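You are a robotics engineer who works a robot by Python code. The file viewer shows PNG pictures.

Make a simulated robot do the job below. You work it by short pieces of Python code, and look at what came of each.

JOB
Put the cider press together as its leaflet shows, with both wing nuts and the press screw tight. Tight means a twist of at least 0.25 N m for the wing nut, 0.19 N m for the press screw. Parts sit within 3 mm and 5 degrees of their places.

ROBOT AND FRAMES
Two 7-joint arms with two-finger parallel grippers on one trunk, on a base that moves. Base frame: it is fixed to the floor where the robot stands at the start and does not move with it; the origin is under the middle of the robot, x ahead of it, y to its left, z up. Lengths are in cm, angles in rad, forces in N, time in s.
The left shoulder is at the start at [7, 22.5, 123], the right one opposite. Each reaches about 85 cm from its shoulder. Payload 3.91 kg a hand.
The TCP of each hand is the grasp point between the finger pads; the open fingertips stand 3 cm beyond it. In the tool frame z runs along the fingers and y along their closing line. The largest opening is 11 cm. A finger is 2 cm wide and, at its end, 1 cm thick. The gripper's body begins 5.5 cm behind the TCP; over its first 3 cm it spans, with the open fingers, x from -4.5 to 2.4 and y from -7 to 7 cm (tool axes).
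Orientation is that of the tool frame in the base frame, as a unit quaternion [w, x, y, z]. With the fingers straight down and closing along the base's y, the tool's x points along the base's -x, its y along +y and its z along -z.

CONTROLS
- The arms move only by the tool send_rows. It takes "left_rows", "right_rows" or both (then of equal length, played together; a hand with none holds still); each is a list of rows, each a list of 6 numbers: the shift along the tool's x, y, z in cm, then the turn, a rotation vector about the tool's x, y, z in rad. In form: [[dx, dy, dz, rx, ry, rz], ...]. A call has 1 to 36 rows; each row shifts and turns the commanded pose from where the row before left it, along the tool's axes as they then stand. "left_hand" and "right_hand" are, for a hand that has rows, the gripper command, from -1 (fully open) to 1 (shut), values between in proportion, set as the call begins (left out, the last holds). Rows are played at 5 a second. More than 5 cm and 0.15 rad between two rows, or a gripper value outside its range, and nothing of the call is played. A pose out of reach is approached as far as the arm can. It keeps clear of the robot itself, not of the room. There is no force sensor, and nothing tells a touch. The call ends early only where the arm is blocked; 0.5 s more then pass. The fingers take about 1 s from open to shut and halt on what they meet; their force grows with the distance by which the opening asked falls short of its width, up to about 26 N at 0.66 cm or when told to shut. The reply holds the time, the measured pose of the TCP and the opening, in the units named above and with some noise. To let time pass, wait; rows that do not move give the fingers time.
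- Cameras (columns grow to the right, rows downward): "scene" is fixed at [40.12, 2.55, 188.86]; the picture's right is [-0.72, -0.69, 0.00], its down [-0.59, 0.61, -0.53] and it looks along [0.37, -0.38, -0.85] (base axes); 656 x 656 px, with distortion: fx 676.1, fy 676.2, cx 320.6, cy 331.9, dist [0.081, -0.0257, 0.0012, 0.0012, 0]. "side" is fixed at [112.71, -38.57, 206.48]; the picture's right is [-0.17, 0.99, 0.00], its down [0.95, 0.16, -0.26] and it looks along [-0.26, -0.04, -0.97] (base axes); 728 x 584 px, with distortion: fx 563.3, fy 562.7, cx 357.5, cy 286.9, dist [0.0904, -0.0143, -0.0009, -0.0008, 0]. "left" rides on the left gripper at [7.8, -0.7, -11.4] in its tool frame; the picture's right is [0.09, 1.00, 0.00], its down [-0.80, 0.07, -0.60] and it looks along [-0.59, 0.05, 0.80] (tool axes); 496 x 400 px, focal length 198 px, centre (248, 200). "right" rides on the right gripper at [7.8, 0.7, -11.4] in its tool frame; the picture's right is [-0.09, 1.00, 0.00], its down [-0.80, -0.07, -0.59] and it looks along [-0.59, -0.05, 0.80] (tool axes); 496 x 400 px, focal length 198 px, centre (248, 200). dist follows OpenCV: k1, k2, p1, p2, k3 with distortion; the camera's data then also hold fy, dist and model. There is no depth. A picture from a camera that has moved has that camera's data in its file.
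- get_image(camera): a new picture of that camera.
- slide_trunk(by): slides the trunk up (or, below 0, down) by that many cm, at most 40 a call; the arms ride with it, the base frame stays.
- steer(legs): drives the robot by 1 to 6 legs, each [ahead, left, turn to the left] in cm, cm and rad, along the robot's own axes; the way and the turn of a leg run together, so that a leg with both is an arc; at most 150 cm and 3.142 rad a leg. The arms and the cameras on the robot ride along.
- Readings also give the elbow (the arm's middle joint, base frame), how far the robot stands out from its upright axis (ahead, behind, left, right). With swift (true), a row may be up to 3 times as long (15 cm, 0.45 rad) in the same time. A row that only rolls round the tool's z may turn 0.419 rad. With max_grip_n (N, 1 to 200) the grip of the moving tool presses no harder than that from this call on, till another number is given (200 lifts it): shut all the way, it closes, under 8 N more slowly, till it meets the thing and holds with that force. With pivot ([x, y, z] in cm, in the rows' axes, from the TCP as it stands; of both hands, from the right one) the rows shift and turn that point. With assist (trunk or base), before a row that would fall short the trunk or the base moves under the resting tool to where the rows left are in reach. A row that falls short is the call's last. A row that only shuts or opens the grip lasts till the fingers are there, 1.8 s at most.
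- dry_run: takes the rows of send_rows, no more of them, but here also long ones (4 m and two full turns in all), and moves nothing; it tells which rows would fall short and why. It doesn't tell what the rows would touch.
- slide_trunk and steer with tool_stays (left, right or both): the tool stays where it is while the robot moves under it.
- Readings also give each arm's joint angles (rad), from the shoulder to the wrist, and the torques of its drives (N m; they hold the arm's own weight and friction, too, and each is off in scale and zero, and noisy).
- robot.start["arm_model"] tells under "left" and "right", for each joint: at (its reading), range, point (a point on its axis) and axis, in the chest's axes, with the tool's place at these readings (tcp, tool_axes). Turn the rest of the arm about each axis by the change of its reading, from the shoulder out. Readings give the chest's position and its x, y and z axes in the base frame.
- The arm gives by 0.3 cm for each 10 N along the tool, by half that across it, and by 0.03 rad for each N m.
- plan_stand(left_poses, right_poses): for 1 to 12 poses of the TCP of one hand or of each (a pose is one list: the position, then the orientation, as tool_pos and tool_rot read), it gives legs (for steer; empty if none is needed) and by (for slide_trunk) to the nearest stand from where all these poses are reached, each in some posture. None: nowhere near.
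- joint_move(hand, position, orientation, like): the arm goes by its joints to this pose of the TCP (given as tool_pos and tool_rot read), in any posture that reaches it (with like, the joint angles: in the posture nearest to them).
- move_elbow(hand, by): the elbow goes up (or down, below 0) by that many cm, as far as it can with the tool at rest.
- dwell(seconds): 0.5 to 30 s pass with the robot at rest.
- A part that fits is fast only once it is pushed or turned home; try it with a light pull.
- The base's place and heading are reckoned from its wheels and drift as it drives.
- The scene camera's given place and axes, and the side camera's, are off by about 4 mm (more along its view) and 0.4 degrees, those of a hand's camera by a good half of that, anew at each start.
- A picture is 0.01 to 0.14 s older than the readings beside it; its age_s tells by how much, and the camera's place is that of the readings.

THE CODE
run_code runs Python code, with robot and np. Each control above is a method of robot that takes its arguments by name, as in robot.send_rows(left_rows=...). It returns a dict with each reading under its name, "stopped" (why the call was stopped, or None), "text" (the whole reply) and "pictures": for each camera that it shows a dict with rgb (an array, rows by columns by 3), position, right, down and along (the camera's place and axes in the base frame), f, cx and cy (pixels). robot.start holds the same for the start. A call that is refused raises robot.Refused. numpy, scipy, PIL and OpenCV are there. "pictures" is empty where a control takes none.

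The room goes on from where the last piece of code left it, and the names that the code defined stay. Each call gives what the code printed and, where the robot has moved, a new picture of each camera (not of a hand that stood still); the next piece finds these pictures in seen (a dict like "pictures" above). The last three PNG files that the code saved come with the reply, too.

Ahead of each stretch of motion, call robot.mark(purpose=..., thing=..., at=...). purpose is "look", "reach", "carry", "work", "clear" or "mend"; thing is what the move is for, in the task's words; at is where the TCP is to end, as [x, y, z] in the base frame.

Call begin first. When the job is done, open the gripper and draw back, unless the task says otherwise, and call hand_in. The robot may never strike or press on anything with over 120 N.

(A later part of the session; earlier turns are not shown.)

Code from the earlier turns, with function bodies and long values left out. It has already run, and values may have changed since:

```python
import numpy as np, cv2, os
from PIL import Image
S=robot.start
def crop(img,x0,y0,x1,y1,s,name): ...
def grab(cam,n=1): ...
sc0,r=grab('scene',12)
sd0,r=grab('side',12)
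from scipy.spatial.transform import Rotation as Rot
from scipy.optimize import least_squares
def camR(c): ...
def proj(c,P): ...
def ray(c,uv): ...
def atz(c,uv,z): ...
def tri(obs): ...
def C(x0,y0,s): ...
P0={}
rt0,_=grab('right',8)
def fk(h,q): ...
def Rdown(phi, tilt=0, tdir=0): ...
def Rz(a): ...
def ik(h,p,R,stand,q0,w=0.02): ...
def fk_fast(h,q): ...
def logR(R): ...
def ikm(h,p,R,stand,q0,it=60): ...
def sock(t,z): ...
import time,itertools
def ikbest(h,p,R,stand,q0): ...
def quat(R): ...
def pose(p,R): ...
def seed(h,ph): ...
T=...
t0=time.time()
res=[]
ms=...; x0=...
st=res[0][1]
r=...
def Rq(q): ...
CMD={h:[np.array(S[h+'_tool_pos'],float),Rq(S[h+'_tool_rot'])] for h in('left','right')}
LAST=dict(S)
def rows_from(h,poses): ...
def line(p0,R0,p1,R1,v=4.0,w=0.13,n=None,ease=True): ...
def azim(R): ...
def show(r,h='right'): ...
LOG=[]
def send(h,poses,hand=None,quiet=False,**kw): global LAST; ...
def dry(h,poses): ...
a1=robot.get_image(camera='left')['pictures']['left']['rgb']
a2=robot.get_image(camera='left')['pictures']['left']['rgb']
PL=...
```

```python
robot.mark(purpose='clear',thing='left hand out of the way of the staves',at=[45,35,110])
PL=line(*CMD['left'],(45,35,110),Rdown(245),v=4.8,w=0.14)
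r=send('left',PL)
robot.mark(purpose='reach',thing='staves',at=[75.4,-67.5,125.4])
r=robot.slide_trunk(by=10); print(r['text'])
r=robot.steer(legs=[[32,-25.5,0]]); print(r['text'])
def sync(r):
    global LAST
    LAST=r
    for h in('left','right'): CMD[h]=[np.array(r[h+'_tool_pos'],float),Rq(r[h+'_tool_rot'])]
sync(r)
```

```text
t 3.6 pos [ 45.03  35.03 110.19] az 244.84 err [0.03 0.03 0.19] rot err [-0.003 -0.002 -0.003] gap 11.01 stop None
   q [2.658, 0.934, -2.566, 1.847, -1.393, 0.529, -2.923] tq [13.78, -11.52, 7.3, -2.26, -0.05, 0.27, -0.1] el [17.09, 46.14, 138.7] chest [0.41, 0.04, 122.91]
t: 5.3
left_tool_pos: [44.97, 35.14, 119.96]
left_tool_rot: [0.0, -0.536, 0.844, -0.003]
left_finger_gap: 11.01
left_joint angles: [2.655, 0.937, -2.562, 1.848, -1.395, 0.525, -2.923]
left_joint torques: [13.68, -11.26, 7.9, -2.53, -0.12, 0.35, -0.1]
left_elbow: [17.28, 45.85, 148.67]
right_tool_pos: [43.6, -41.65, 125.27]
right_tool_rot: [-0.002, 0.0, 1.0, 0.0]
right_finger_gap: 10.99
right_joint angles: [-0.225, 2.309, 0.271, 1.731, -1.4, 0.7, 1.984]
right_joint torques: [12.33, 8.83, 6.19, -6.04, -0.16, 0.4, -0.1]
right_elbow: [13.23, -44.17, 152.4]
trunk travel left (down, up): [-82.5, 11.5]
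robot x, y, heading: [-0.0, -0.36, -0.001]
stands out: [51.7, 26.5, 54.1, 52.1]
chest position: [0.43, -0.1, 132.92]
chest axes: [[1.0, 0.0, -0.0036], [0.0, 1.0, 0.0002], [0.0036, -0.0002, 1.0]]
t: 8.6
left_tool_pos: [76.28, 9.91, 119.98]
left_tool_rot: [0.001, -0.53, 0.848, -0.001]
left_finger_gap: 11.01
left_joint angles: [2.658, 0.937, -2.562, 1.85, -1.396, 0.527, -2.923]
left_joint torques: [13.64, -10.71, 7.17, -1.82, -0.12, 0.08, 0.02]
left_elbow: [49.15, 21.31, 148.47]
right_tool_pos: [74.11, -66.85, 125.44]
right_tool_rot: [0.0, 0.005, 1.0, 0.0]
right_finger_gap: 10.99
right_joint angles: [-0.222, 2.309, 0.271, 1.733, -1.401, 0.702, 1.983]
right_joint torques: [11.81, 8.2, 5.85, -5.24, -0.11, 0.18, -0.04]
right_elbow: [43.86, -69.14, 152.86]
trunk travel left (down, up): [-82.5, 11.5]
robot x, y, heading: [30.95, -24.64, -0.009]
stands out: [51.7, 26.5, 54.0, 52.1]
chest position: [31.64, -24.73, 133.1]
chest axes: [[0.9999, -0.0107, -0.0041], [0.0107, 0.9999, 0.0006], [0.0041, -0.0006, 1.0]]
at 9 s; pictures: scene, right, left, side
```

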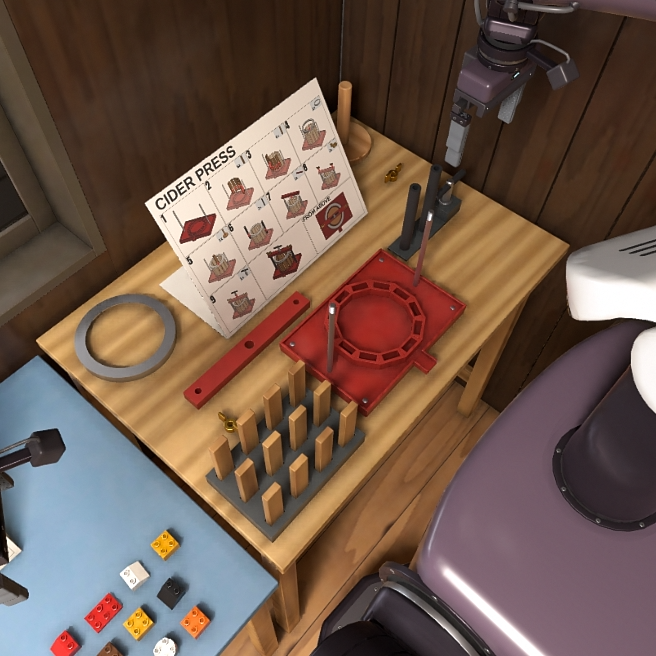

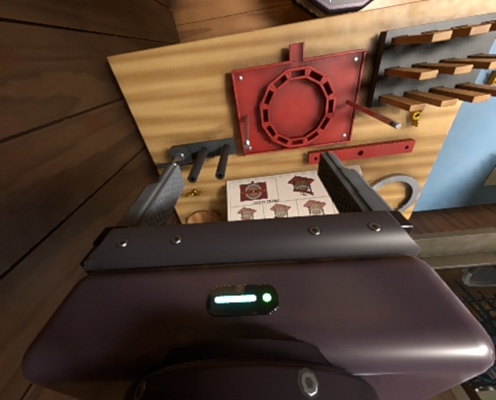

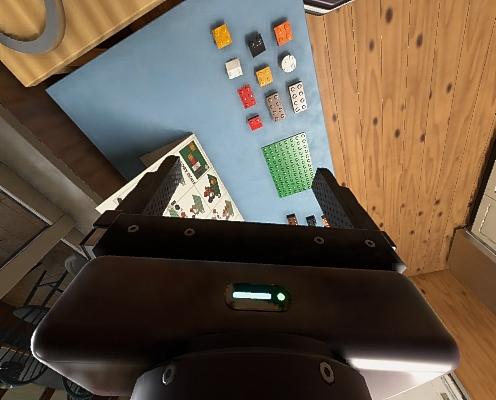

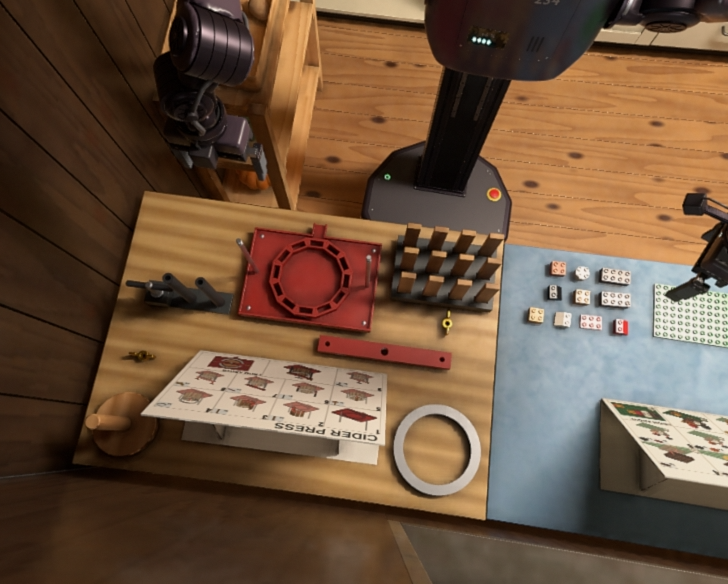

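```python
rt1,_=grab('right',10); sc1,_=grab('scene',10); sd1,_=grab('side',10); R1=LAST
crop(rt1['rgb'],220,30,420,180,7,'a.png'); crop(rt1['rgb'],360,5,496,145,8,'b.png'); crop(sc1['rgb'],420,0,600,190,6,'c.png')
for k in ['scrFR','scrNR','scrNL','scrFL','rodRtop','rodLtop','sl1','sl2','st20']: print(k,proj(rt1,P0[k]))
```

```text
scrFR [[253.125 149.95 ]]
scrNR [[244.166  81.612]]
scrNL [[357.343  62.945]]
scrFL [[345.893 137.388]]
rodRtop [[250.693 148.942]]
rodLtop [[399.291 128.437]]
sl1 [[223.838 177.573]]
sl2 [[196.306 180.887]]
st20 [[418.407 109.679]]
at 9 s; pictures: a.png, b.png, c.png
```

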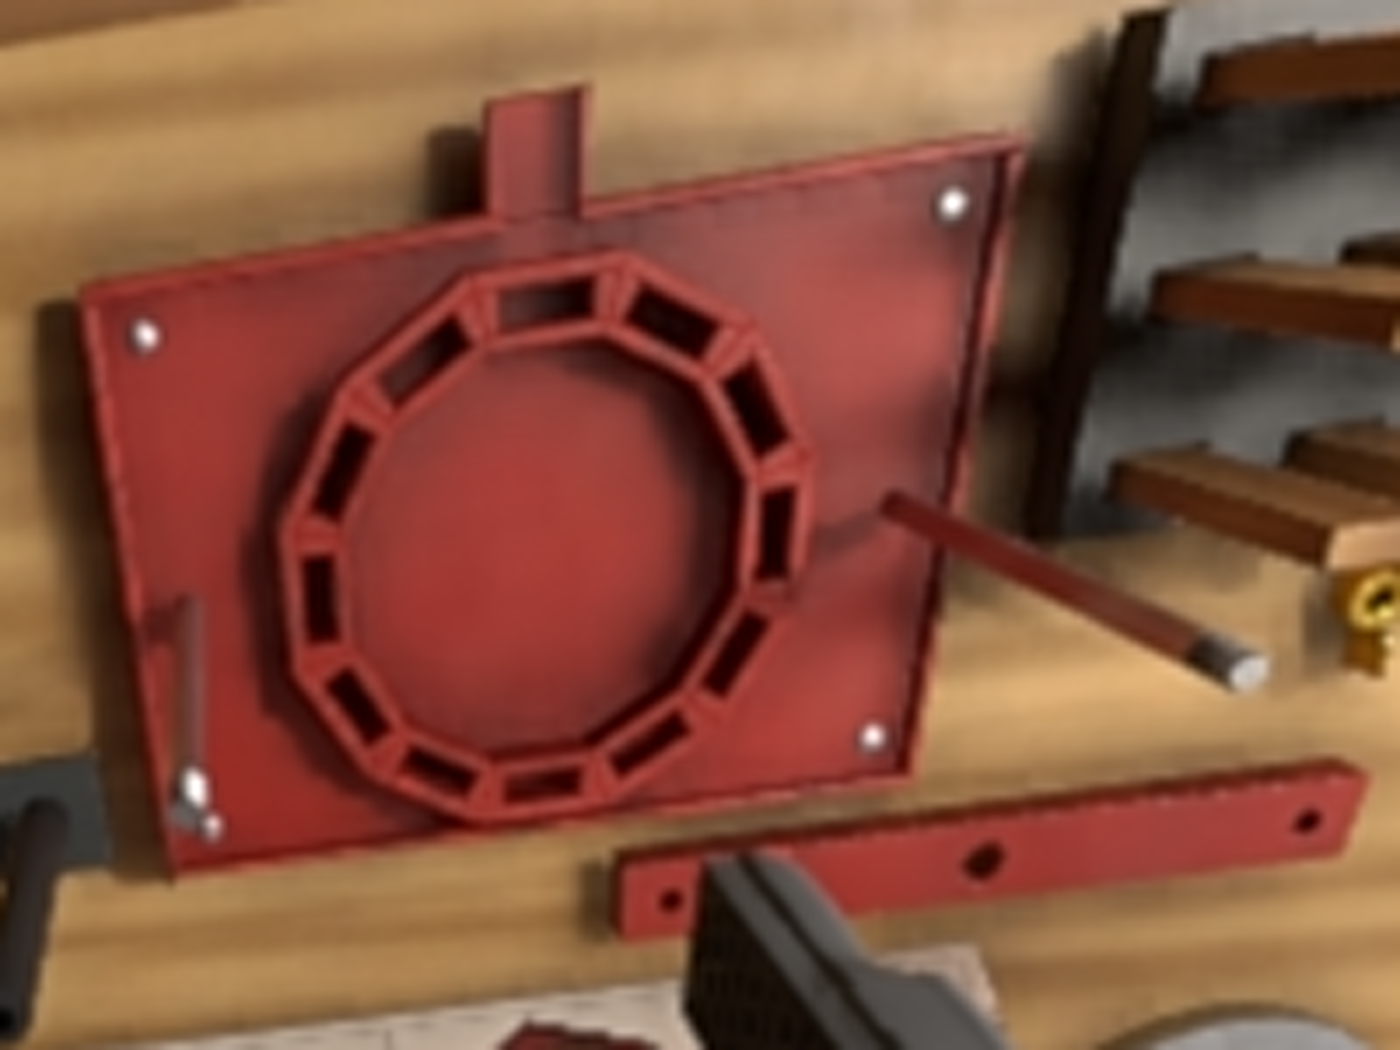

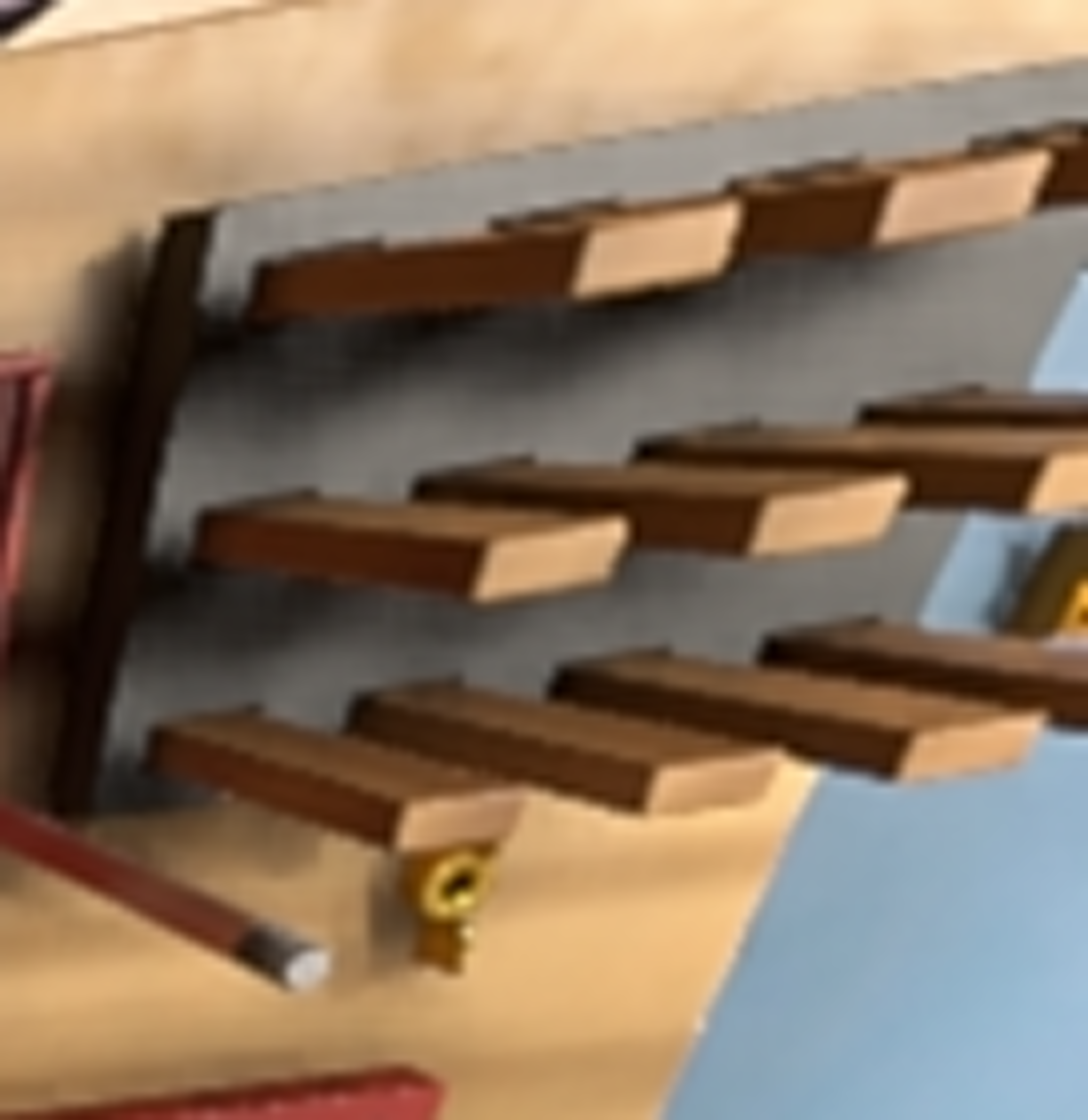

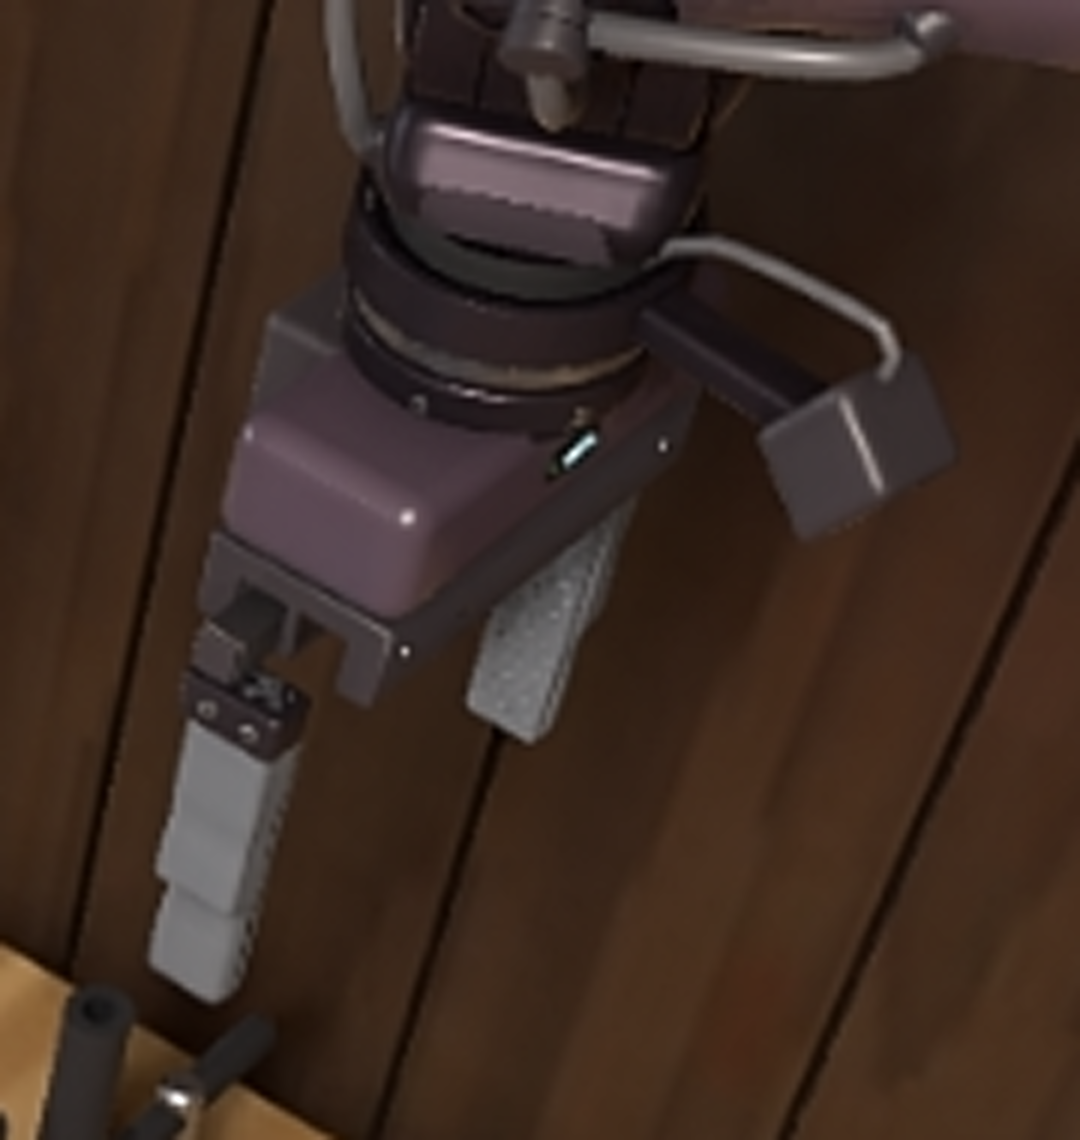

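```python
def stand_now():
    x,y,h=LAST['robot x, y, heading']; return (x,y,h,LAST['chest position'][2])
def fkw(h,q,st=None):
    st=st or stand_now(); a,b,pts,ax=fk_fast(h,q); f=lambda p:Rz(st[2])@(p+[0.48,0.16,0])+[st[0],st[1],st[3]]
    return f(a),Rz(st[2])@b,np.array([f(p) for p in pts])
tp=(78.3,-33.3,110)
qt,m,el=ikbest('right',tp,Rdown(272),stand_now(),seed('right',272)); print(qt,m,el)
q0=np.array(LAST['right_joint angles'])
for s in np.linspace(0,1,11):
    p,R,pts=fkw('right',q0+s*(qt-q0)); print(round(s,1),p.round(1),R[:,2].round(2),pts[3].round(0),pts[5].round(0))
```

```text
[ 2.119  0.348 -2.176  1.773 -1.077  0.428  1.33 ] 0.3893060651998149 [ 62.843 -55.703 147.298]
0.0 [ 73.7 -66.3 126. ] [ 0.01  0.   -1.  ] [ 44. -69. 153.] [ 74. -66. 145.]
0.1 [ 71.2 -70.7 123.4] [ 0.09  0.15 -0.98] [ 39. -72. 149.] [ 70. -74. 142.]
0.2 [ 70.3 -71.  118.8] [ 0.15  0.32 -0.93] [ 37. -75. 143.] [ 67. -77. 137.]
0.3 [ 71.3 -67.4 114.1] [ 0.17  0.49 -0.86] [ 37. -77. 137.] [ 68. -77. 130.]
0.4 [ 73.6 -60.6 110.8] [ 0.14  0.62 -0.77] [ 40. -77. 132.] [ 71. -72. 125.]
0.5 [ 75.9 -52.  109.5] [ 0.05  0.7  -0.71] [ 45. -76. 129.] [ 75. -65. 123.]
0.6 [ 76.9 -43.3 109.5] [-0.06  0.71 -0.7 ] [ 51. -73. 128.] [ 78. -57. 123.]
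0.7 [ 76.6 -36.  109.9] [-0.16  0.64 -0.75] [ 57. -70. 131.] [ 80. -48. 124.]
0.8 [ 75.9 -31.5 109.8] [-0.19  0.49 -0.85] [ 61. -66. 135.] [ 80. -41. 126.]
0.9 [ 76.1 -30.6 109.3] [-0.14  0.27 -0.95] [ 63. -61. 141.] [ 79. -36. 127.]
1.0 [ 78.3 -33.3 110. ] [ 0. -0. -1.] [ 63. -56. 147.] [ 78. -33. 129.]
at 9 s; pictures: none, as the robot has not moved
```

```python
tp=(78.3,-33.3,116)
qt,m,el=ikbest('right',tp,Rdown(272),stand_now(),seed('right',272)); print(qt,m,el)
robot.mark(purpose='reach',thing='stave 1',at=list(tp))
r=robot.joint_move(hand='right',position=list(tp),orientation=quat(Rdown(272)),like=[float(v) for v in qt]); print(r['text'])
LAST=r; CMD['right']=[np.array(tp,float),Rdown(272)]; show(r)
rt2,_=grab('right',10); sc2,_=grab('scene',10); sd2,_=grab('side',10); R2=r
crop(rt2['rgb'],100,0,400,230,5,'a.png')
```

```text
[ 2.279  0.337 -2.19   1.778 -1.09   0.582  1.329] 0.3758302100224711 [ 60.349 -55.357 151.179]
t: 14.6
left_tool_pos: [76.25, 10.05, 119.97]
left_tool_rot: [0.001, -0.532, 0.847, -0.003]
left_finger_gap: 11.01
left_joint angles: [2.66, 0.939, -2.562, 1.852, -1.398, 0.527, -2.923]
left_joint torques: [13.23, -10.7, 7.54, -2.23, 0.11, 0.12, -0.08]
left_elbow: [48.75, 21.22, 148.73]
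right_tool_pos: [78.23, -33.38, 116.04]
right_tool_rot: [0.001, 0.719, -0.695, -0.001]
right_finger_gap: 10.99
right_joint angles: [2.253, 0.356, -2.129, 1.782, -1.152, 0.559, 1.319]
right_joint torques: [17.06, 0.72, 6.44, -5.1, -0.07, 0.25, -0.06]
right_elbow: [60.43, -56.08, 150.23]
trunk travel left (down, up): [-82.5, 11.5]
robot x, y, heading: [30.94, -24.64, -0.009]
stands out: [54.4, 26.5, 54.3, 38.4]
chest position: [31.48, -24.6, 132.94]
chest axes: [[0.9999, -0.0106, -0.0039], [0.0106, 0.9999, -0.0011], [0.0039, 0.001, 1.0]]
t 14.6 pos [ 78.23 -33.38 116.04] az 271.94 err [-0.07 -0.08  0.04] rot err [-0.     0.003 -0.001] gap 10.99 stop None
   q [2.253, 0.356, -2.129, 1.782, -1.152, 0.559, 1.319] tq [17.06, 0.72, 6.44, -5.1, -0.07, 0.25, -0.06] el [60.43, -56.08, 150.23] chest [31.48, -24.6, 132.94]
at 15 s; pictures: scene, right, side, a.png
```

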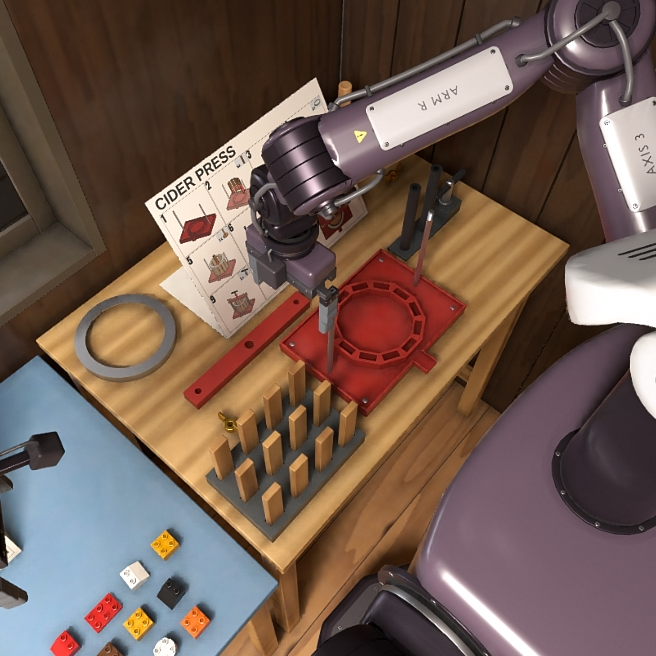

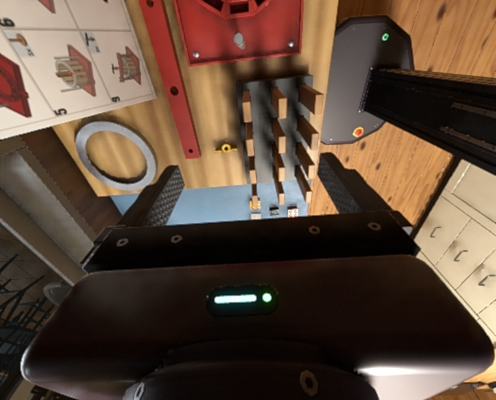

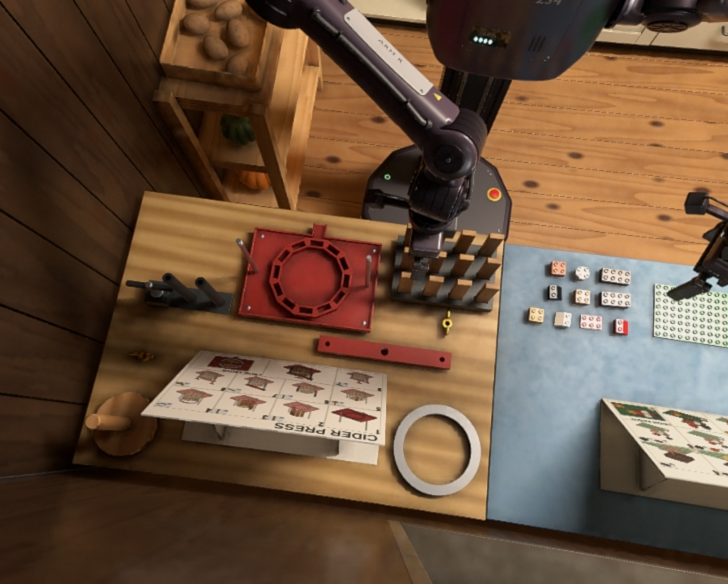

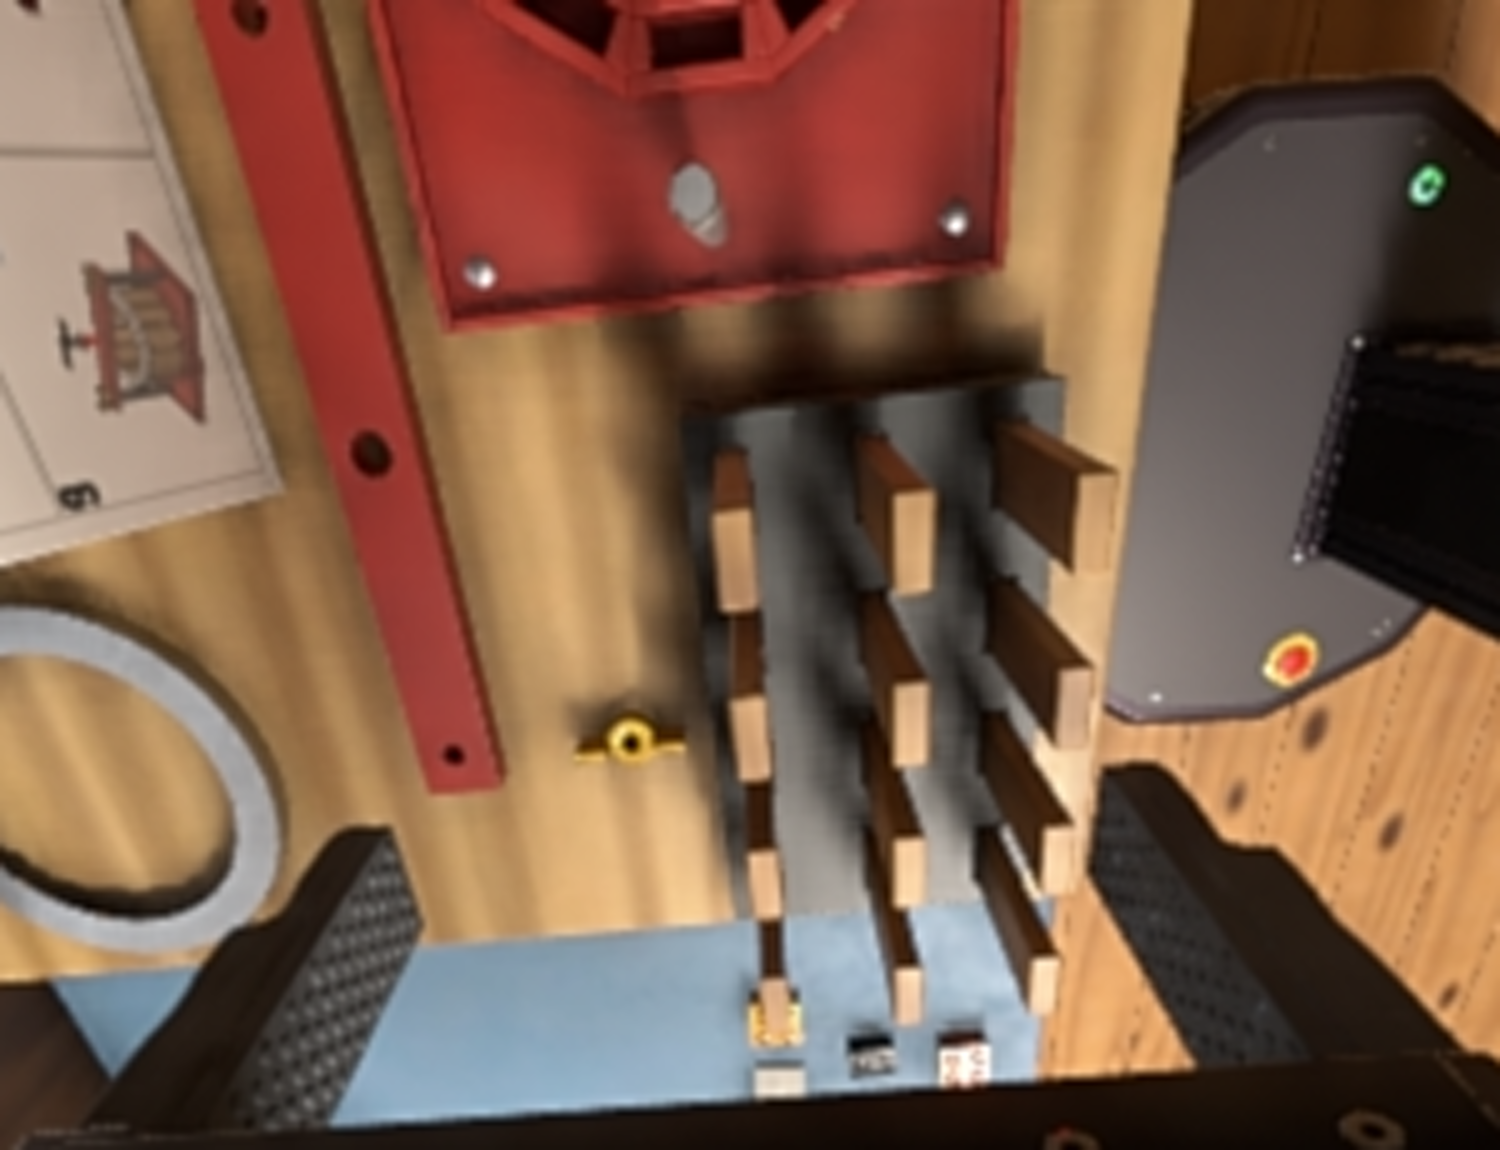

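```python
f1=C(220,30,7); g1=C(360,5,8); f2=C(100,0,5)
OBS={}
for k,(u,v) in pts.items():
    if k.startswith(('tbl','leaf')): continue
    OBS[k]={'scene':u,'side':v}
for k,u in {'scrFR':f1(210,826),'scrNR':f1(145,335),'scrNL':f1(952,204),'scrFL':f1(872,737),'rodLtop':f1(1247,671),'beamholeR':f1(671,900),'beamholeM':f1(985,861),'beamholeL':f1(1308,821),
   'st00':g1(656,247),'st01':g1(963,195),'st10':g1(550,558),'st11':g1(827,515),'st20':g1(460,818),'st21':g1(715,779),'st22':g1(971,746),'nutL':g1(455,886)}.items(): OBS[k]['rt1']=u
for k,u in {'scrNL':f2(956,220),'scrFL':f2(480,272),'rodLtop':f2(693,192),'beamholeR':f2(250,16),'beamholeM':f2(370,453),'beamholeL':f2(453,754),'nutL':f2(631,742),
   'st20':f2(735,561),'st21':f2(750,739),'st22':f2(764,884),'st23':f2(775,1009),'st10':f2(913,543),'st11':f2(909,724),'st12':f2(908,871),'st13':f2(906,994),'st00':f2(1094,522),'st01':f2(1074,708),'st02':f2(1057,859),'st03':f2(1043,985)}.items(): OBS[k]['rt2']=u
# nominal mount of the right camera in the tool frame
def mount_of(c,r,h='right'):
    R=Rq(r[h+'_tool_rot']); return R.T@(c['position']-np.array(r[h+'_tool_pos'])), camR(c)@R
for c,r in((rt0,S),(rt1,R1),(rt2,R2)): print(mount_of(c,r))
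ms=[mount_of(c,r) for c,r in((rt0,S),(rt1,R1),(rt2,R2))]
MP=np.mean([m[0] for m in ms],0); MR=Rot.from_matrix([m[1] for m in ms]).mean().as_matrix()
def setpose(c,p,Rc):
    c=dict(c); c['position']=np.array(p); c['right'],c['down'],c['along']=Rc; return c
def perturb(c,d): return setpose(c,c['position']+d[:3],camR(c)@Rot.from_rotvec(d[3:6]).as_matrix().T)
def toolpose(c):
    R=camR(c).T@MR; return c['position']-R@MP,R
def handcam(c,mt,d=np.zeros(6),tp=None):
    p,R=tp if tp is not None else toolpose(c)
    p=p+d[:3]; R=Rot.from_rotvec(d[3:6]).as_matrix()@R
    return setpose(c,p+R@(MP+mt[:3]),MR@Rot.from_rotvec(mt[3:6]).as_matrix().T@R.T)
names=list(OBS)
def unpack(x):
    cams={'scene':perturb(sc0,x[0:6]),'side':perturb(sd0,x[6:12]),'rt1':handcam(rt1,x[12:18],x[18:24]),'rt2':handcam(rt2,x[12:18],x[24:30])}
    return cams,dict(zip(names,x[30:].reshape(-1,3)))
def res(x):
    cams,P=unpack(x); o=[]
    for cn,c in cams.items():
        ks=[k for k in names if cn in OBS[k]]
        o.append(((proj(c,[P[k] for k in ks])-np.array([OBS[k][cn] for k in ks]))/0.35).ravel())
    o+= [x[0:3]/1.0,x[3:6]/0.008,x[6:9]/1.0,x[9:12]/0.008,x[12:15]/0.22,x[15:18]/0.004,x[18:21]/0.07,x[21:24]/0.002,x[24:27]/0.07,x[27:30]/0.002]
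    for grp,sg in((['scrFR','scrNR','scrNL','scrFL'],0.03),([k for k in names if k[:2]=='st' and k!='stemtop'],0.02),(['beamholeR','beamholeM','beamholeL'],0.02),(['rodRtop','rodLtop'],0.02),(['sl1','sl2'],0.02)):
        z=np.array([P[k][2] for k in grp]); o.append((z-z.mean())/sg)
    o.append((P['rodRtop']-P['rodRbot'])[:2]/0.1); o.append((P['rodLtop']-P['rodLbot'])[:2]/0.1)
    return np.concatenate(o)
x0=np.r_[np.zeros(30),np.array([P0[k] for k in names]).ravel()]
s=least_squares(res,x0,loss='soft_l1'); cams,P1=unpack(s.x)
print(s.x[:30].reshape(5,6).round(4), s.cost, len(s.fun)-len(s.x))
cov=np.linalg.inv(s.jac.T@s.jac); sd=np.sqrt(np.diag(cov)); print(sd[:30].reshape(5,6).round(4))
for i,k in enumerate(names): print(k,P1[k],sd[30+3*i:33+3*i].round(2),{cn:(proj(cams[cn],P1[k])[0]-OBS[k][cn]).round(1).tolist() for cn in OBS[k]})
MT=s.x[12:18].copy()
c=handcam(rt2,MT,tp=(np.zeros(3),np.eye(3)))
print((proj(c,[[1,-5.5,3],[-1,-5.5,3],[1,5.5,3],[-1,5.5,3]])-[100,0])*5)
```

```text
Traceback (most recent call last):
  File "code18", line 4, in <module>
    for k,(u,v) in pts.items():
                   ^^^^^^^^^
AttributeError: 'numpy.ndarray' object has no attribute 'items'. Did you mean: 'item'?
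at 15 s; pictures: none, as the robot has not moved
```

```python
_a=C(270,140,4); _b=C(225,210,7); _c=C(170,340,5); _d=C(375,205,8); _e=C(70,255,6)
PTS={
 'scrFR':(_a(445,481),_b(168,684)),'scrNR':(_a(730,672),_b(263,183)),'scrNL':(_a(380,1043),_b(1044,285)),'scrFL':(_a(89,817),_b(975,791)),
 'rodRtop':(_a(644,287),_b(95,216)),'rodLtop':(_a(249,660),_b(1007,330)),
 'rodRbot':(_a(582,578),_b(222,432)),'rodLbot':(_a(239,922),_b(993,533)),
 'sl1':(_a(581,188),_e(781,160)),'sl2':(_a(666,112),_e(586,135)),
 'nutR':(_a(491,135),_e(440,600)),'nutL':(_c(298,420),_d(580,945)),
 'screwtop':(_a(720,165),_e(474,181)),
 'st00':(_c(895,345),_d(318,170)),'st01':(_c(771,474),_d(535,195)),'st02':(_c(643,612),_d(754,222)),'st03':(_c(508,757),_d(975,248)),
 'st10':(_c(762,240),_d(294,363)),'st11':(_c(638,365),_d(516,391)),'st12':(_c(508,497),_d(737,418)),'st13':(_c(371,637),_d(958,448)),
 'st20':(_c(632,138),_d(272,560)),'st21':(_c(508,258),_d(494,590)),'st22':(_c(377,387),_d(719,618)),'st23':(_c(241,521),_d(945,650)),
 'stemtop':((320+177/7,70+104/7),_e(137,1000)),
 'beamholeR':(_a(104,647),(327.5,343.7)),'beamholeM':(_c(396,22),(384.6,351.7)),'beamholeL':(_c(140,254),(441.5,359.3))}
OBS={k:{'scene':u,'side':v} for k,(u,v) in PTS.items()}
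for k,u in {'scrFR':f1(210,826),'scrNR':f1(145,335),'scrNL':f1(952,204),'scrFL':f1(872,737),'rodLtop':f1(1247,671),'beamholeR':f1(671,900),'beamholeM':f1(985,861),'beamholeL':f1(1308,821),
   'st00':g1(656,247),'st01':g1(963,195),'st10':g1(550,558),'st11':g1(827,515),'st20':g1(460,818),'st21':g1(715,779),'st22':g1(971,746),'nutL':g1(455,886)}.items(): OBS[k]['rt1']=u
for k,u in {'scrNL':f2(956,220),'scrFL':f2(480,272),'rodLtop':f2(693,192),'beamholeR':f2(250,16),'beamholeM':f2(370,453),'beamholeL':f2(453,754),'nutL':f2(631,742),
   'st20':f2(735,561),'st21':f2(750,739),'st22':f2(764,884),'st23':f2(775,1009),'st10':f2(913,543),'st11':f2(909,724),'st12':f2(908,871),'st13':f2(906,994),'st00':f2(1094,522),'st01':f2(1074,708),'st02':f2(1057,859),'st03':f2(1043,985)}.items(): OBS[k]['rt2']=u
def mount_of(c,r,h='right'):
    R=Rq(r[h+'_tool_rot']); return R.T@(c['position']-np.array(r[h+'_tool_pos'])), camR(c)@R
ms=[mount_of(c,r) for c,r in((rt0,S),(rt1,R1),(rt2,R2))]
for m in ms: print(m[0],m[1].ravel().round(4))
MP=np.mean([m[0] for m in ms],0); MR=Rot.from_matrix([m[1] for m in ms]).mean().as_matrix()
def setpose(c,p,Rc):
    c=dict(c); c['position']=np.array(p); c['right'],c['down'],c['along']=Rc; return c
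def perturb(c,d): return setpose(c,c['position']+d[:3],camR(c)@Rot.from_rotvec(d[3:6]).as_matrix().T)
def toolpose(c):
    R=camR(c).T@MR; return c['position']-R@MP,R
def handcam(c,mt,d=np.zeros(6),tp=None):
    p,R=tp if tp is not None else toolpose(c)
    p=p+d[:3]; R=Rot.from_rotvec(d[3:6]).as_matrix()@R
    return setpose(c,p+R@(MP+mt[:3]),MR@Rot.from_rotvec(mt[3:6]).as_matrix().T@R.T)
names=list(OBS)
def unpack(x):
    cams={'scene':perturb(sc0,x[0:6]),'side':perturb(sd0,x[6:12]),'rt1':handcam(rt1,x[12:18],x[18:24]),'rt2':handcam(rt2,x[12:18],x[24:30])}
    return cams,dict(zip(names,x[30:].reshape(-1,3)))
def resid(x):
    cams,P=unpack(x); o=[]
    for cn,c in cams.items():
        ks=[k for k in names if cn in OBS[k]]
        o.append(((proj(c,[P[k] for k in ks])-np.array([OBS[k][cn] for k in ks]))/0.35).ravel())
    o+= [x[0:3]/1.0,x[3:6]/0.008,x[6:9]/1.0,x[9:12]/0.008,x[12:15]/0.22,x[15:18]/0.004,x[18:21]/0.07,x[21:24]/0.002,x[24:27]/0.07,x[27:30]/0.002]
    for grp,sg in((['scrFR','scrNR','scrNL','scrFL'],0.03),([k for k in names if k[:2]=='st' and k!='stemtop'],0.02),(['beamholeR','beamholeM','beamholeL'],0.02),(['rodRtop','rodLtop'],0.02),(['sl1','sl2'],0.02)):
        z=np.array([P[k][2] for k in grp]); o.append((z-z.mean())/sg)
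    o.append((P['rodRtop']-P['rodRbot'])[:2]/0.1); o.append((P['rodLtop']-P['rodLbot'])[:2]/0.1)
    return np.concatenate(o)
x0=np.r_[np.zeros(30),np.array([P0[k] for k in names]).ravel()]
s=least_squares(resid,x0,loss='soft_l1',x_scale='jac'); cams,P1=unpack(s.x)
print(s.x[:30].reshape(5,6).round(4), s.cost, len(s.fun)-len(s.x))
cov=np.linalg.inv(s.jac.T@s.jac); sd=np.sqrt(np.diag(cov)); print(sd[:30].reshape(5,6).round(4))
for i,k in enumerate(names): print(k,P1[k],sd[30+3*i:33+3*i].round(2),{cn:(proj(cams[cn],P1[k])[0]-OBS[k][cn]).round(1).tolist() for cn in OBS[k]})
MT=s.x[12:18].copy(); DSC=s.x[0:6].copy(); DSD=s.x[6:12].copy()
c=handcam(rt2,MT,tp=(np.zeros(3),np.eye(3)))
print((proj(c,[[1,-5.5,3],[-1,-5.5,3],[1,5.5,3],[-1,5.5,3]])-[100,0])*5)
```

```text
[  7.717   0.613 -11.434] [-0.087  0.996  0.002 -0.803 -0.069 -0.592 -0.59  -0.053  0.806]
[  7.686   0.563 -11.42 ] [-0.09   0.996 -0.002 -0.803 -0.073 -0.592 -0.589 -0.052  0.806]
[  7.764   0.616 -11.339] [-0.089  0.996 -0.001 -0.802 -0.073 -0.593 -0.591 -0.052  0.805]
[[-0.004 -0.077  0.585 -0.008  0.006 -0.008]
 [ 0.107 -0.142  0.218  0.001  0.001  0.001]
 [-0.183  0.012  0.035  0.002 -0.    -0.001]
 [ 0.007 -0.006 -0.039 -0.    -0.001 -0.   ]
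 [-0.007  0.007  0.034 -0.001 -0.     0.   ]] 20.77923663685791 126
[[0.339 0.412 0.507 0.003 0.003 0.004]
 [0.486 0.382 0.547 0.003 0.003 0.004]
 [0.124 0.145 0.219 0.002 0.002 0.003]
 [0.07  0.07  0.075 0.002 0.002 0.002]
 [0.07  0.07  0.074 0.002 0.002 0.002]]
scrFR [ 88.345 -67.741  81.821] [0.23 0.19 0.45] {'scene': [-0.0, -0.1], 'side': [-0.1, -0.1], 'rt1': [0.2, -0.1]}
scrNR [ 70.946 -68.388  81.822] [0.15 0.17 0.45] {'scene': [-0.1, 0.0], 'side': [-0.0, -0.1], 'rt1': [-0.0, -0.0]}
scrNL [ 69.959 -42.005  81.823] [0.12 0.12 0.45] {'scene': [-0.0, 0.2], 'side': [0.0, -0.2], 'rt1': [0.1, 0.0], 'rt2': [-0.2, -0.1]}
scrFL [ 87.383 -41.399  81.824] [0.21 0.15 0.45] {'scene': [0.0, 0.0], 'side': [-0.1, -0.0], 'rt1': [-0.2, 0.2], 'rt2': [0.1, 0.2]}
rodRtop [ 79.683 -67.796 102.717] [0.18 0.18 0.33] {'scene': [-0.0, -0.2], 'side': [-0.0, -0.3]}
rodLtop [ 78.685 -42.22  102.724] [0.15 0.12 0.33] {'scene': [0.2, 0.1], 'side': [0.1, 0.2], 'rt1': [-0.1, -0.2], 'rt2': [-0.2, -0.0]}
rodRbot [ 79.653 -67.879  81.682] [0.18 0.19 0.48] {'scene': [-0.3, -0.0], 'side': [0.0, -0.1]}
rodLbot [ 78.69  -42.25   81.579] [0.16 0.13 0.47] {'scene': [-0.1, 0.0], 'side': [0.0, -0.1]}
sl1 [ 87.888 -74.758  97.475] [0.24 0.24 0.38] {'scene': [0.2, 0.0], 'side': [0.1, 0.2]}
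sl2 [ 88.112 -81.255  97.473] [0.25 0.27 0.38] {'scene': [0.1, -0.1], 'side': [0.2, 0.1]}
nutR [102.591 -88.259  80.955] [0.34 0.35 0.52] {'scene': [0.1, -0.0], 'side': [0.1, 0.1]}
nutL [ 84.164 -22.799  81.081] [0.21 0.23 0.46] {'scene': [0.4, 0.1], 'side': [-0.0, 0.6], 'rt1': [0.4, -0.1], 'rt2': [-0.3, -0.0]}
screwtop [ 88.425 -88.179  88.648] [0.26 0.32 0.45] {'scene': [-0.1, 0.1], 'side': [-0.1, -0.1]}
st00 [ 67.367 -34.11   94.323] [0.11 0.14 0.37] {'scene': [0.1, -0.1], 'side': [-0.2, -0.2], 'rt1': [-0.1, -0.1], 'rt2': [-0.2, 0.4]}
st01 [ 67.143 -28.308  94.329] [0.12 0.17 0.37] {'scene': [0.2, 0.3], 'side': [-0.0, 0.0], 'rt1': [-0.2, 0.0], 'rt2': [-0.2, 0.2]}
st02 [ 66.932 -22.534  94.325] [0.14 0.21 0.37] {'scene': [0.1, 0.1], 'side': [-0.1, 0.0], 'rt2': [-0.1, 0.1]}
st03 [ 66.703 -16.74   94.326] [0.15 0.24 0.37] {'scene': [-0.0, 0.1], 'side': [-0.1, 0.1], 'rt2': [0.1, -0.0]}
st10 [ 72.853 -33.887  94.323] [0.13 0.14 0.37] {'scene': [-0.1, -0.1], 'side': [0.0, -0.1], 'rt1': [0.0, -0.1], 'rt2': [-0.0, -0.1]}
st11 [ 72.646 -28.085  94.325] [0.14 0.18 0.37] {'scene': [-0.2, 0.1], 'side': [-0.1, -0.0], 'rt1': [-0.1, 0.1], 'rt2': [0.3, 0.0]}
st12 [ 72.433 -22.317  94.323] [0.15 0.21 0.37] {'scene': [-0.1, -0.0], 'side': [-0.2, 0.1], 'rt2': [0.2, 0.1]}
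st13 [ 72.239 -16.53   94.319] [0.16 0.25 0.37] {'scene': [-0.1, -0.4], 'side': [0.1, -0.1], 'rt2': [0.3, 0.2]}
st20 [ 78.359 -33.672  94.323] [0.15 0.15 0.37] {'scene': [0.0, -0.1], 'side': [-0.1, 0.2], 'rt1': [0.2, -0.0], 'rt2': [0.1, -0.1]}
st21 [ 78.131 -27.879  94.327] [0.16 0.18 0.37] {'scene': [-0.1, 0.2], 'side': [0.0, -0.0], 'rt1': [-0.1, 0.4], 'rt2': [0.3, -0.1]}
st22 [ 77.912 -22.085  94.322] [0.17 0.21 0.37] {'scene': [0.0, -0.1], 'side': [-0.1, 0.1], 'rt1': [0.1, 0.0], 'rt2': [0.1, 0.0]}
st23 [ 77.696 -16.267  94.325] [0.18 0.25 0.37] {'scene': [-0.4, -0.1], 'side': [0.1, -0.3], 'rt2': [0.1, -0.6]}
stemtop [117.357 -87.874  96.216] [0.42 0.36 0.42] {'scene': [-0.1, 0.0], 'side': [-0.1, -0.1]}
beamholeR [ 93.475 -48.578  82.001] [0.24 0.16 0.44] {'scene': [0.0, 0.2], 'side': [0.4, 0.1], 'rt1': [0.2, -0.1], 'rt2': [-0.1, -0.3]}
beamholeM [ 93.036 -35.818  82.001] [0.24 0.18 0.44] {'scene': [0.0, -0.0], 'side': [0.1, -0.1], 'rt1': [-0.1, 0.1], 'rt2': [-0.0, 0.1]}
beamholeL [ 92.564 -23.043  82.002] [0.25 0.24 0.44] {'scene': [0.3, -0.0], 'side': [0.6, 0.2], 'rt1': [-0.1, 0.0], 'rt2': [0.0, -0.1]}
[[ 394.267  821.64 ]
 [ 428.704  928.087]
 [1097.511  764.115]
 [1082.412  878.531]]
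at 15 s; pictures: none, as the robot has not moved
```

```python
from scipy.ndimage import map_coordinates, gaussian_filter
def lin(img): return (img.astype(np.float32)/255)**2.2
def samp(ch,uv): return map_coordinates(ch,[uv[...,1]-0.5,uv[...,0]-0.5],order=3,mode='nearest',prefilter=False)
from scipy.ndimage import spline_filter
def prep(c,w=(1,0,0),g=1.0):
    im=(c['rgb'].astype(np.float64)/255)**g
    return spline_filter(im@np.array(w,float),3)
def edge(ch,c,A,B,sign=0,rng_=2.0,f0=0.2,f1=0.8,inside=None,n=9):
    # offset (px) along the normal of projected segment A-B; normal points away from 'inside'
    ts=np.linspace(f0,f1,n); P=np.array(A)[None]*(1-ts[:,None])+np.array(B)[None]*ts[:,None]
    uv=proj(c,P); t=uv[-1]-uv[0]; t/=np.linalg.norm(t); nn=np.array([-t[1],t[0]])
    if inside is not None and (proj(c,inside)[0]-uv.mean(0))@nn>0: nn=-nn
    if uv.min()<3 or uv[:,0].max()>ch.shape[1]-3 or uv[:,1].max()>ch.shape[0]-3: return None
    ds=np.arange(-rng_-0.5,rng_+0.51,0.05)
    pr=samp(ch,uv[:,None,:]+ds[None,:,None]*nn).mean(0)
    g=(pr[20:]-pr[:-20]); dd=ds[10:-10]; gg=np.abs(g) if sign==0 else g*sign
    i=np.argmax(gg)
    if i==0 or i==len(gg)-1: return None
    return dict(P=P.mean(0),uv=uv.mean(0)+dd[i]*nn,n=nn,g=gg[i],d=dd[i])
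def hole(pp,k):
    cx,cy,yaw,Rr,zt,L,W=pp; t=yaw+np.radians(30*k); er=np.array([np.cos(t),np.sin(t),0]); et=np.array([-np.sin(t),np.cos(t),0]); c=np.array([cx,cy,zt])+Rr*er
    return c,[c+er*W/2*a+et*L/2*b for a,b in((1,1),(1,-1),(-1,-1),(-1,1))]
def overlay(c,polys,box,s,name=None,col=(0,255,0),pts_=None):
    x0,y0,x1,y1=[int(v) for v in box]; x0=max(x0,0);y0=max(y0,0)
    im=cv2.resize(c['rgb'][y0:y1,x0:x1],None,fx=s,fy=s,interpolation=cv2.INTER_CUBIC).copy()
    for pl in polys:
        uv=(proj(c,pl)-[x0,y0])*s-0.5
        cv2.polylines(im,[np.round(uv*16).astype(np.int32)],True,col,1,cv2.LINE_AA,4)
    if pts_ is not None:
        for u in (proj(c,pts_)-[x0,y0])*s: cv2.drawMarker(im,(int(u[0]),int(u[1])),(0,255,255),cv2.MARKER_CROSS,10,1)
    if name: Image.fromarray(im).save(name)
    return im
cc=np.mean([P1[k] for k in['scrFR','scrNR','scrNL','scrFL']],0); print(cc)
PP=np.array([cc[0],cc[1],np.radians(2.15),8.2,83.4,2.95,1.25])
views=[cams['scene'],cams['side'],cams['rt1']]
for it in range(4):
    E=[]
    for vi,c in enumerate(views):
        ch=prep(c)
        for k in range(12):
            hc,q4=hole(PP,k)
            for j in range(4):
                e=edge(ch,c,q4[j],q4[(j+1)%4],sign=1,inside=hc,rng_=2.0 if it<2 else 1.2)
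                if e and e['g']>0.04: E.append((vi,k,j,e))
    def rf(pp): return np.array([(proj(views[vi],(hole(pp,k)[1][j]+hole(pp,k)[1][(j+1)%4])/2)[0]-e['uv'])@e['n'] for vi,k,j,e in E])
    s=least_squares(rf,PP,loss='soft_l1',f_scale=0.2); PP=s.x; print(PP,np.degrees(PP[2]),len(E),np.std(s.fun))
overlay(cams['rt1'],[hole(PP,k)[1] for k in range(12)],(250,55,350,155),10,'a.png')
overlay(cams['scene'],[hole(PP,k)[1] for k in range(12)],(320,270,435,375),10,'b.png');
```

```text
[ 79.158 -54.884  81.823]
[ 79.19  -54.997   0.037   8.012  83.719   3.05    1.215] 2.102938737509672 135 0.2844598443630991
[ 79.187 -55.      0.037   8.009  83.723   3.044   1.229] 2.114347655520634 140 0.2818778594311996
[ 79.187 -55.001   0.037   8.006  83.727   3.045   1.227] 2.106068389465216 139 0.254130023272134
[ 79.188 -55.001   0.037   8.007  83.725   3.046   1.228] 2.1148518912400416 139 0.252865974642178
at 15 s; pictures: a.png, b.png
```

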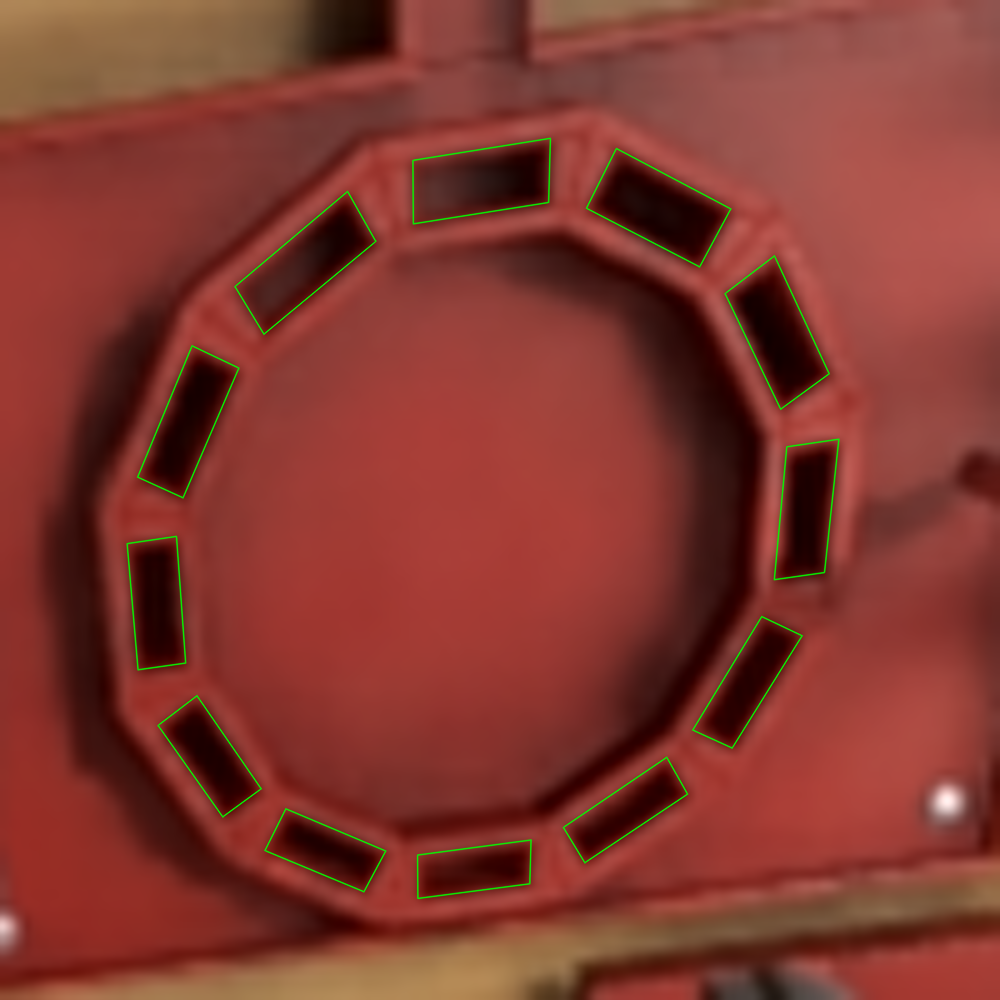

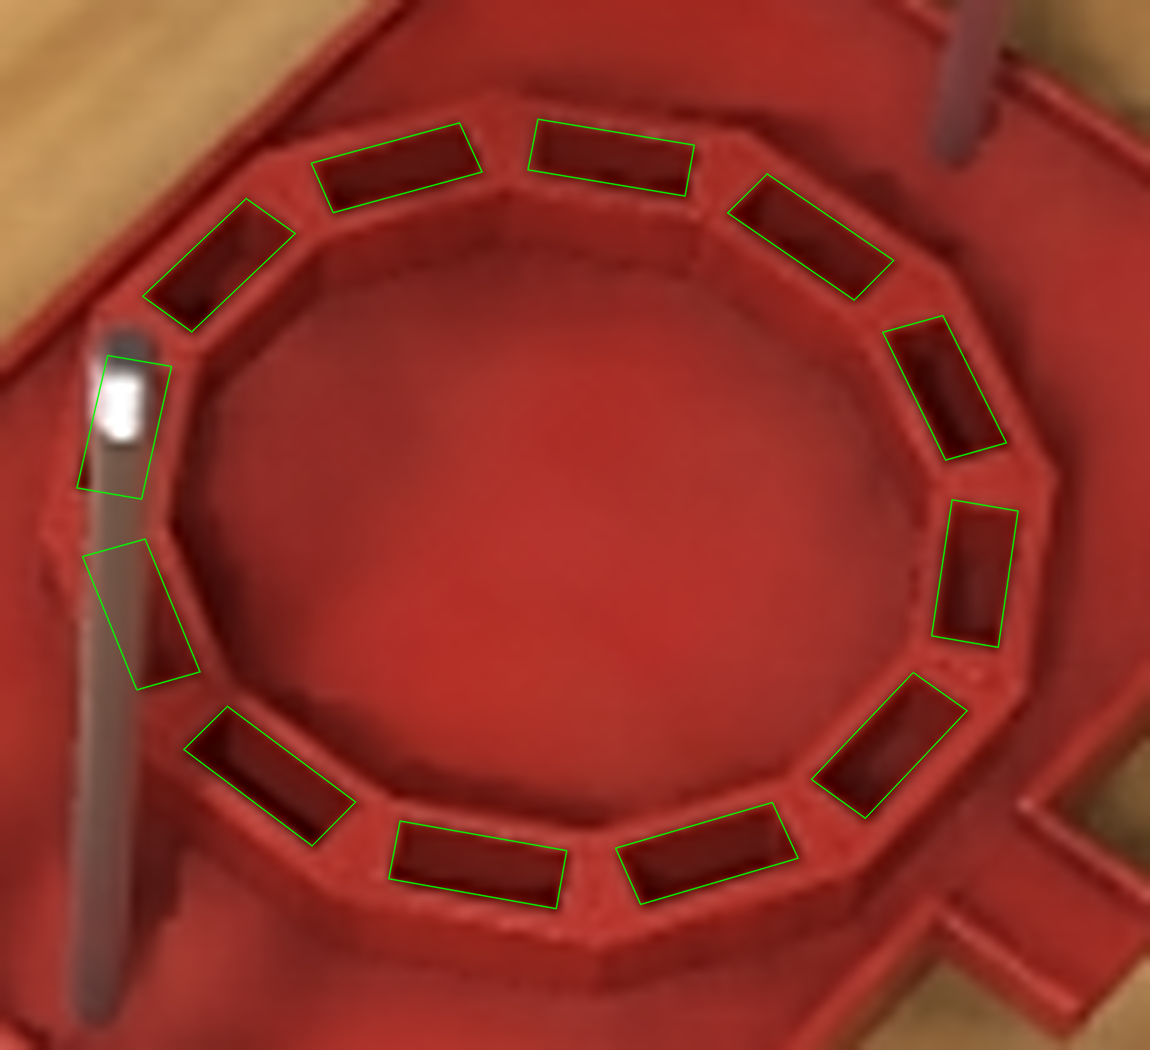

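```python
def rect(c,yaw,W,L):
    er=np.array([np.cos(yaw),np.sin(yaw),0]); et=np.array([-np.sin(yaw),np.cos(yaw),0])
    return [np.array(c)+er*W/2*a+et*L/2*b for a,b in((1,1),(1,-1),(-1,-1),(-1,1))]
def stv(sp,i,j):
    x,y,z,yaw,dx,dy=sp[:6]; return np.array([x,y,z])+Rz(yaw)@np.array([(i-1)*dx,(j-1.5)*dy,0])
ks=[(i,j) for i in range(3) for j in range(4)]
s=least_squares(lambda sp:np.concatenate([stv(sp,i,j)-P1['st%d%d'%(i,j)] for i,j in ks]),[72.5,-25.2,94.3,0.037,5.5,5.8]); SP=s.x; print(SP,np.abs(s.fun).max())
overlay(cams['rt2'],[rect(stv(SP,i,j),SP[3],1.1,2.9) for i,j in ks]+[rect(stv(SP,i,j)-[0,0,12.5],SP[3],1.1,2.9) for i,j in ks],(230,70,335,165),11,'a.png')
overlay(cams['scene'],[rect(stv(SP,i,j),SP[3],1.1,2.9) for i,j in ks]+[rect(stv(SP,i,j)-[0,0,12.5],SP[3],1.1,2.9) for i,j in ks],(240,400,370,545),8,'b.png');
for nm,u,v in [('tblNR',(570,245),(144,191.5)),('tblFL',(37,341),(485.5,520))]: print(nm,tri([(cams['scene'],u),(cams['side'],v)]))
print('rack corner top',tri([(cams['scene'],_c(977,472)),(cams['side'],_d(187,241)),(cams['rt2'],f2(1063,377))]))
```

```text
[ 72.534 -25.201  94.324   0.038   5.499   5.795] 0.0373510418783809
tblNR (array([ 63.89 , -99.391,  79.18 ]), [0.0, 0.0])
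tblFL (array([123.461,  -9.836,  79.45 ]), [0.12, 0.12])
rack corner top (array([ 65.55 , -37.003,  82.605]), [0.02, 0.04, 0.05])
at 15 s; pictures: a.png, b.png
```

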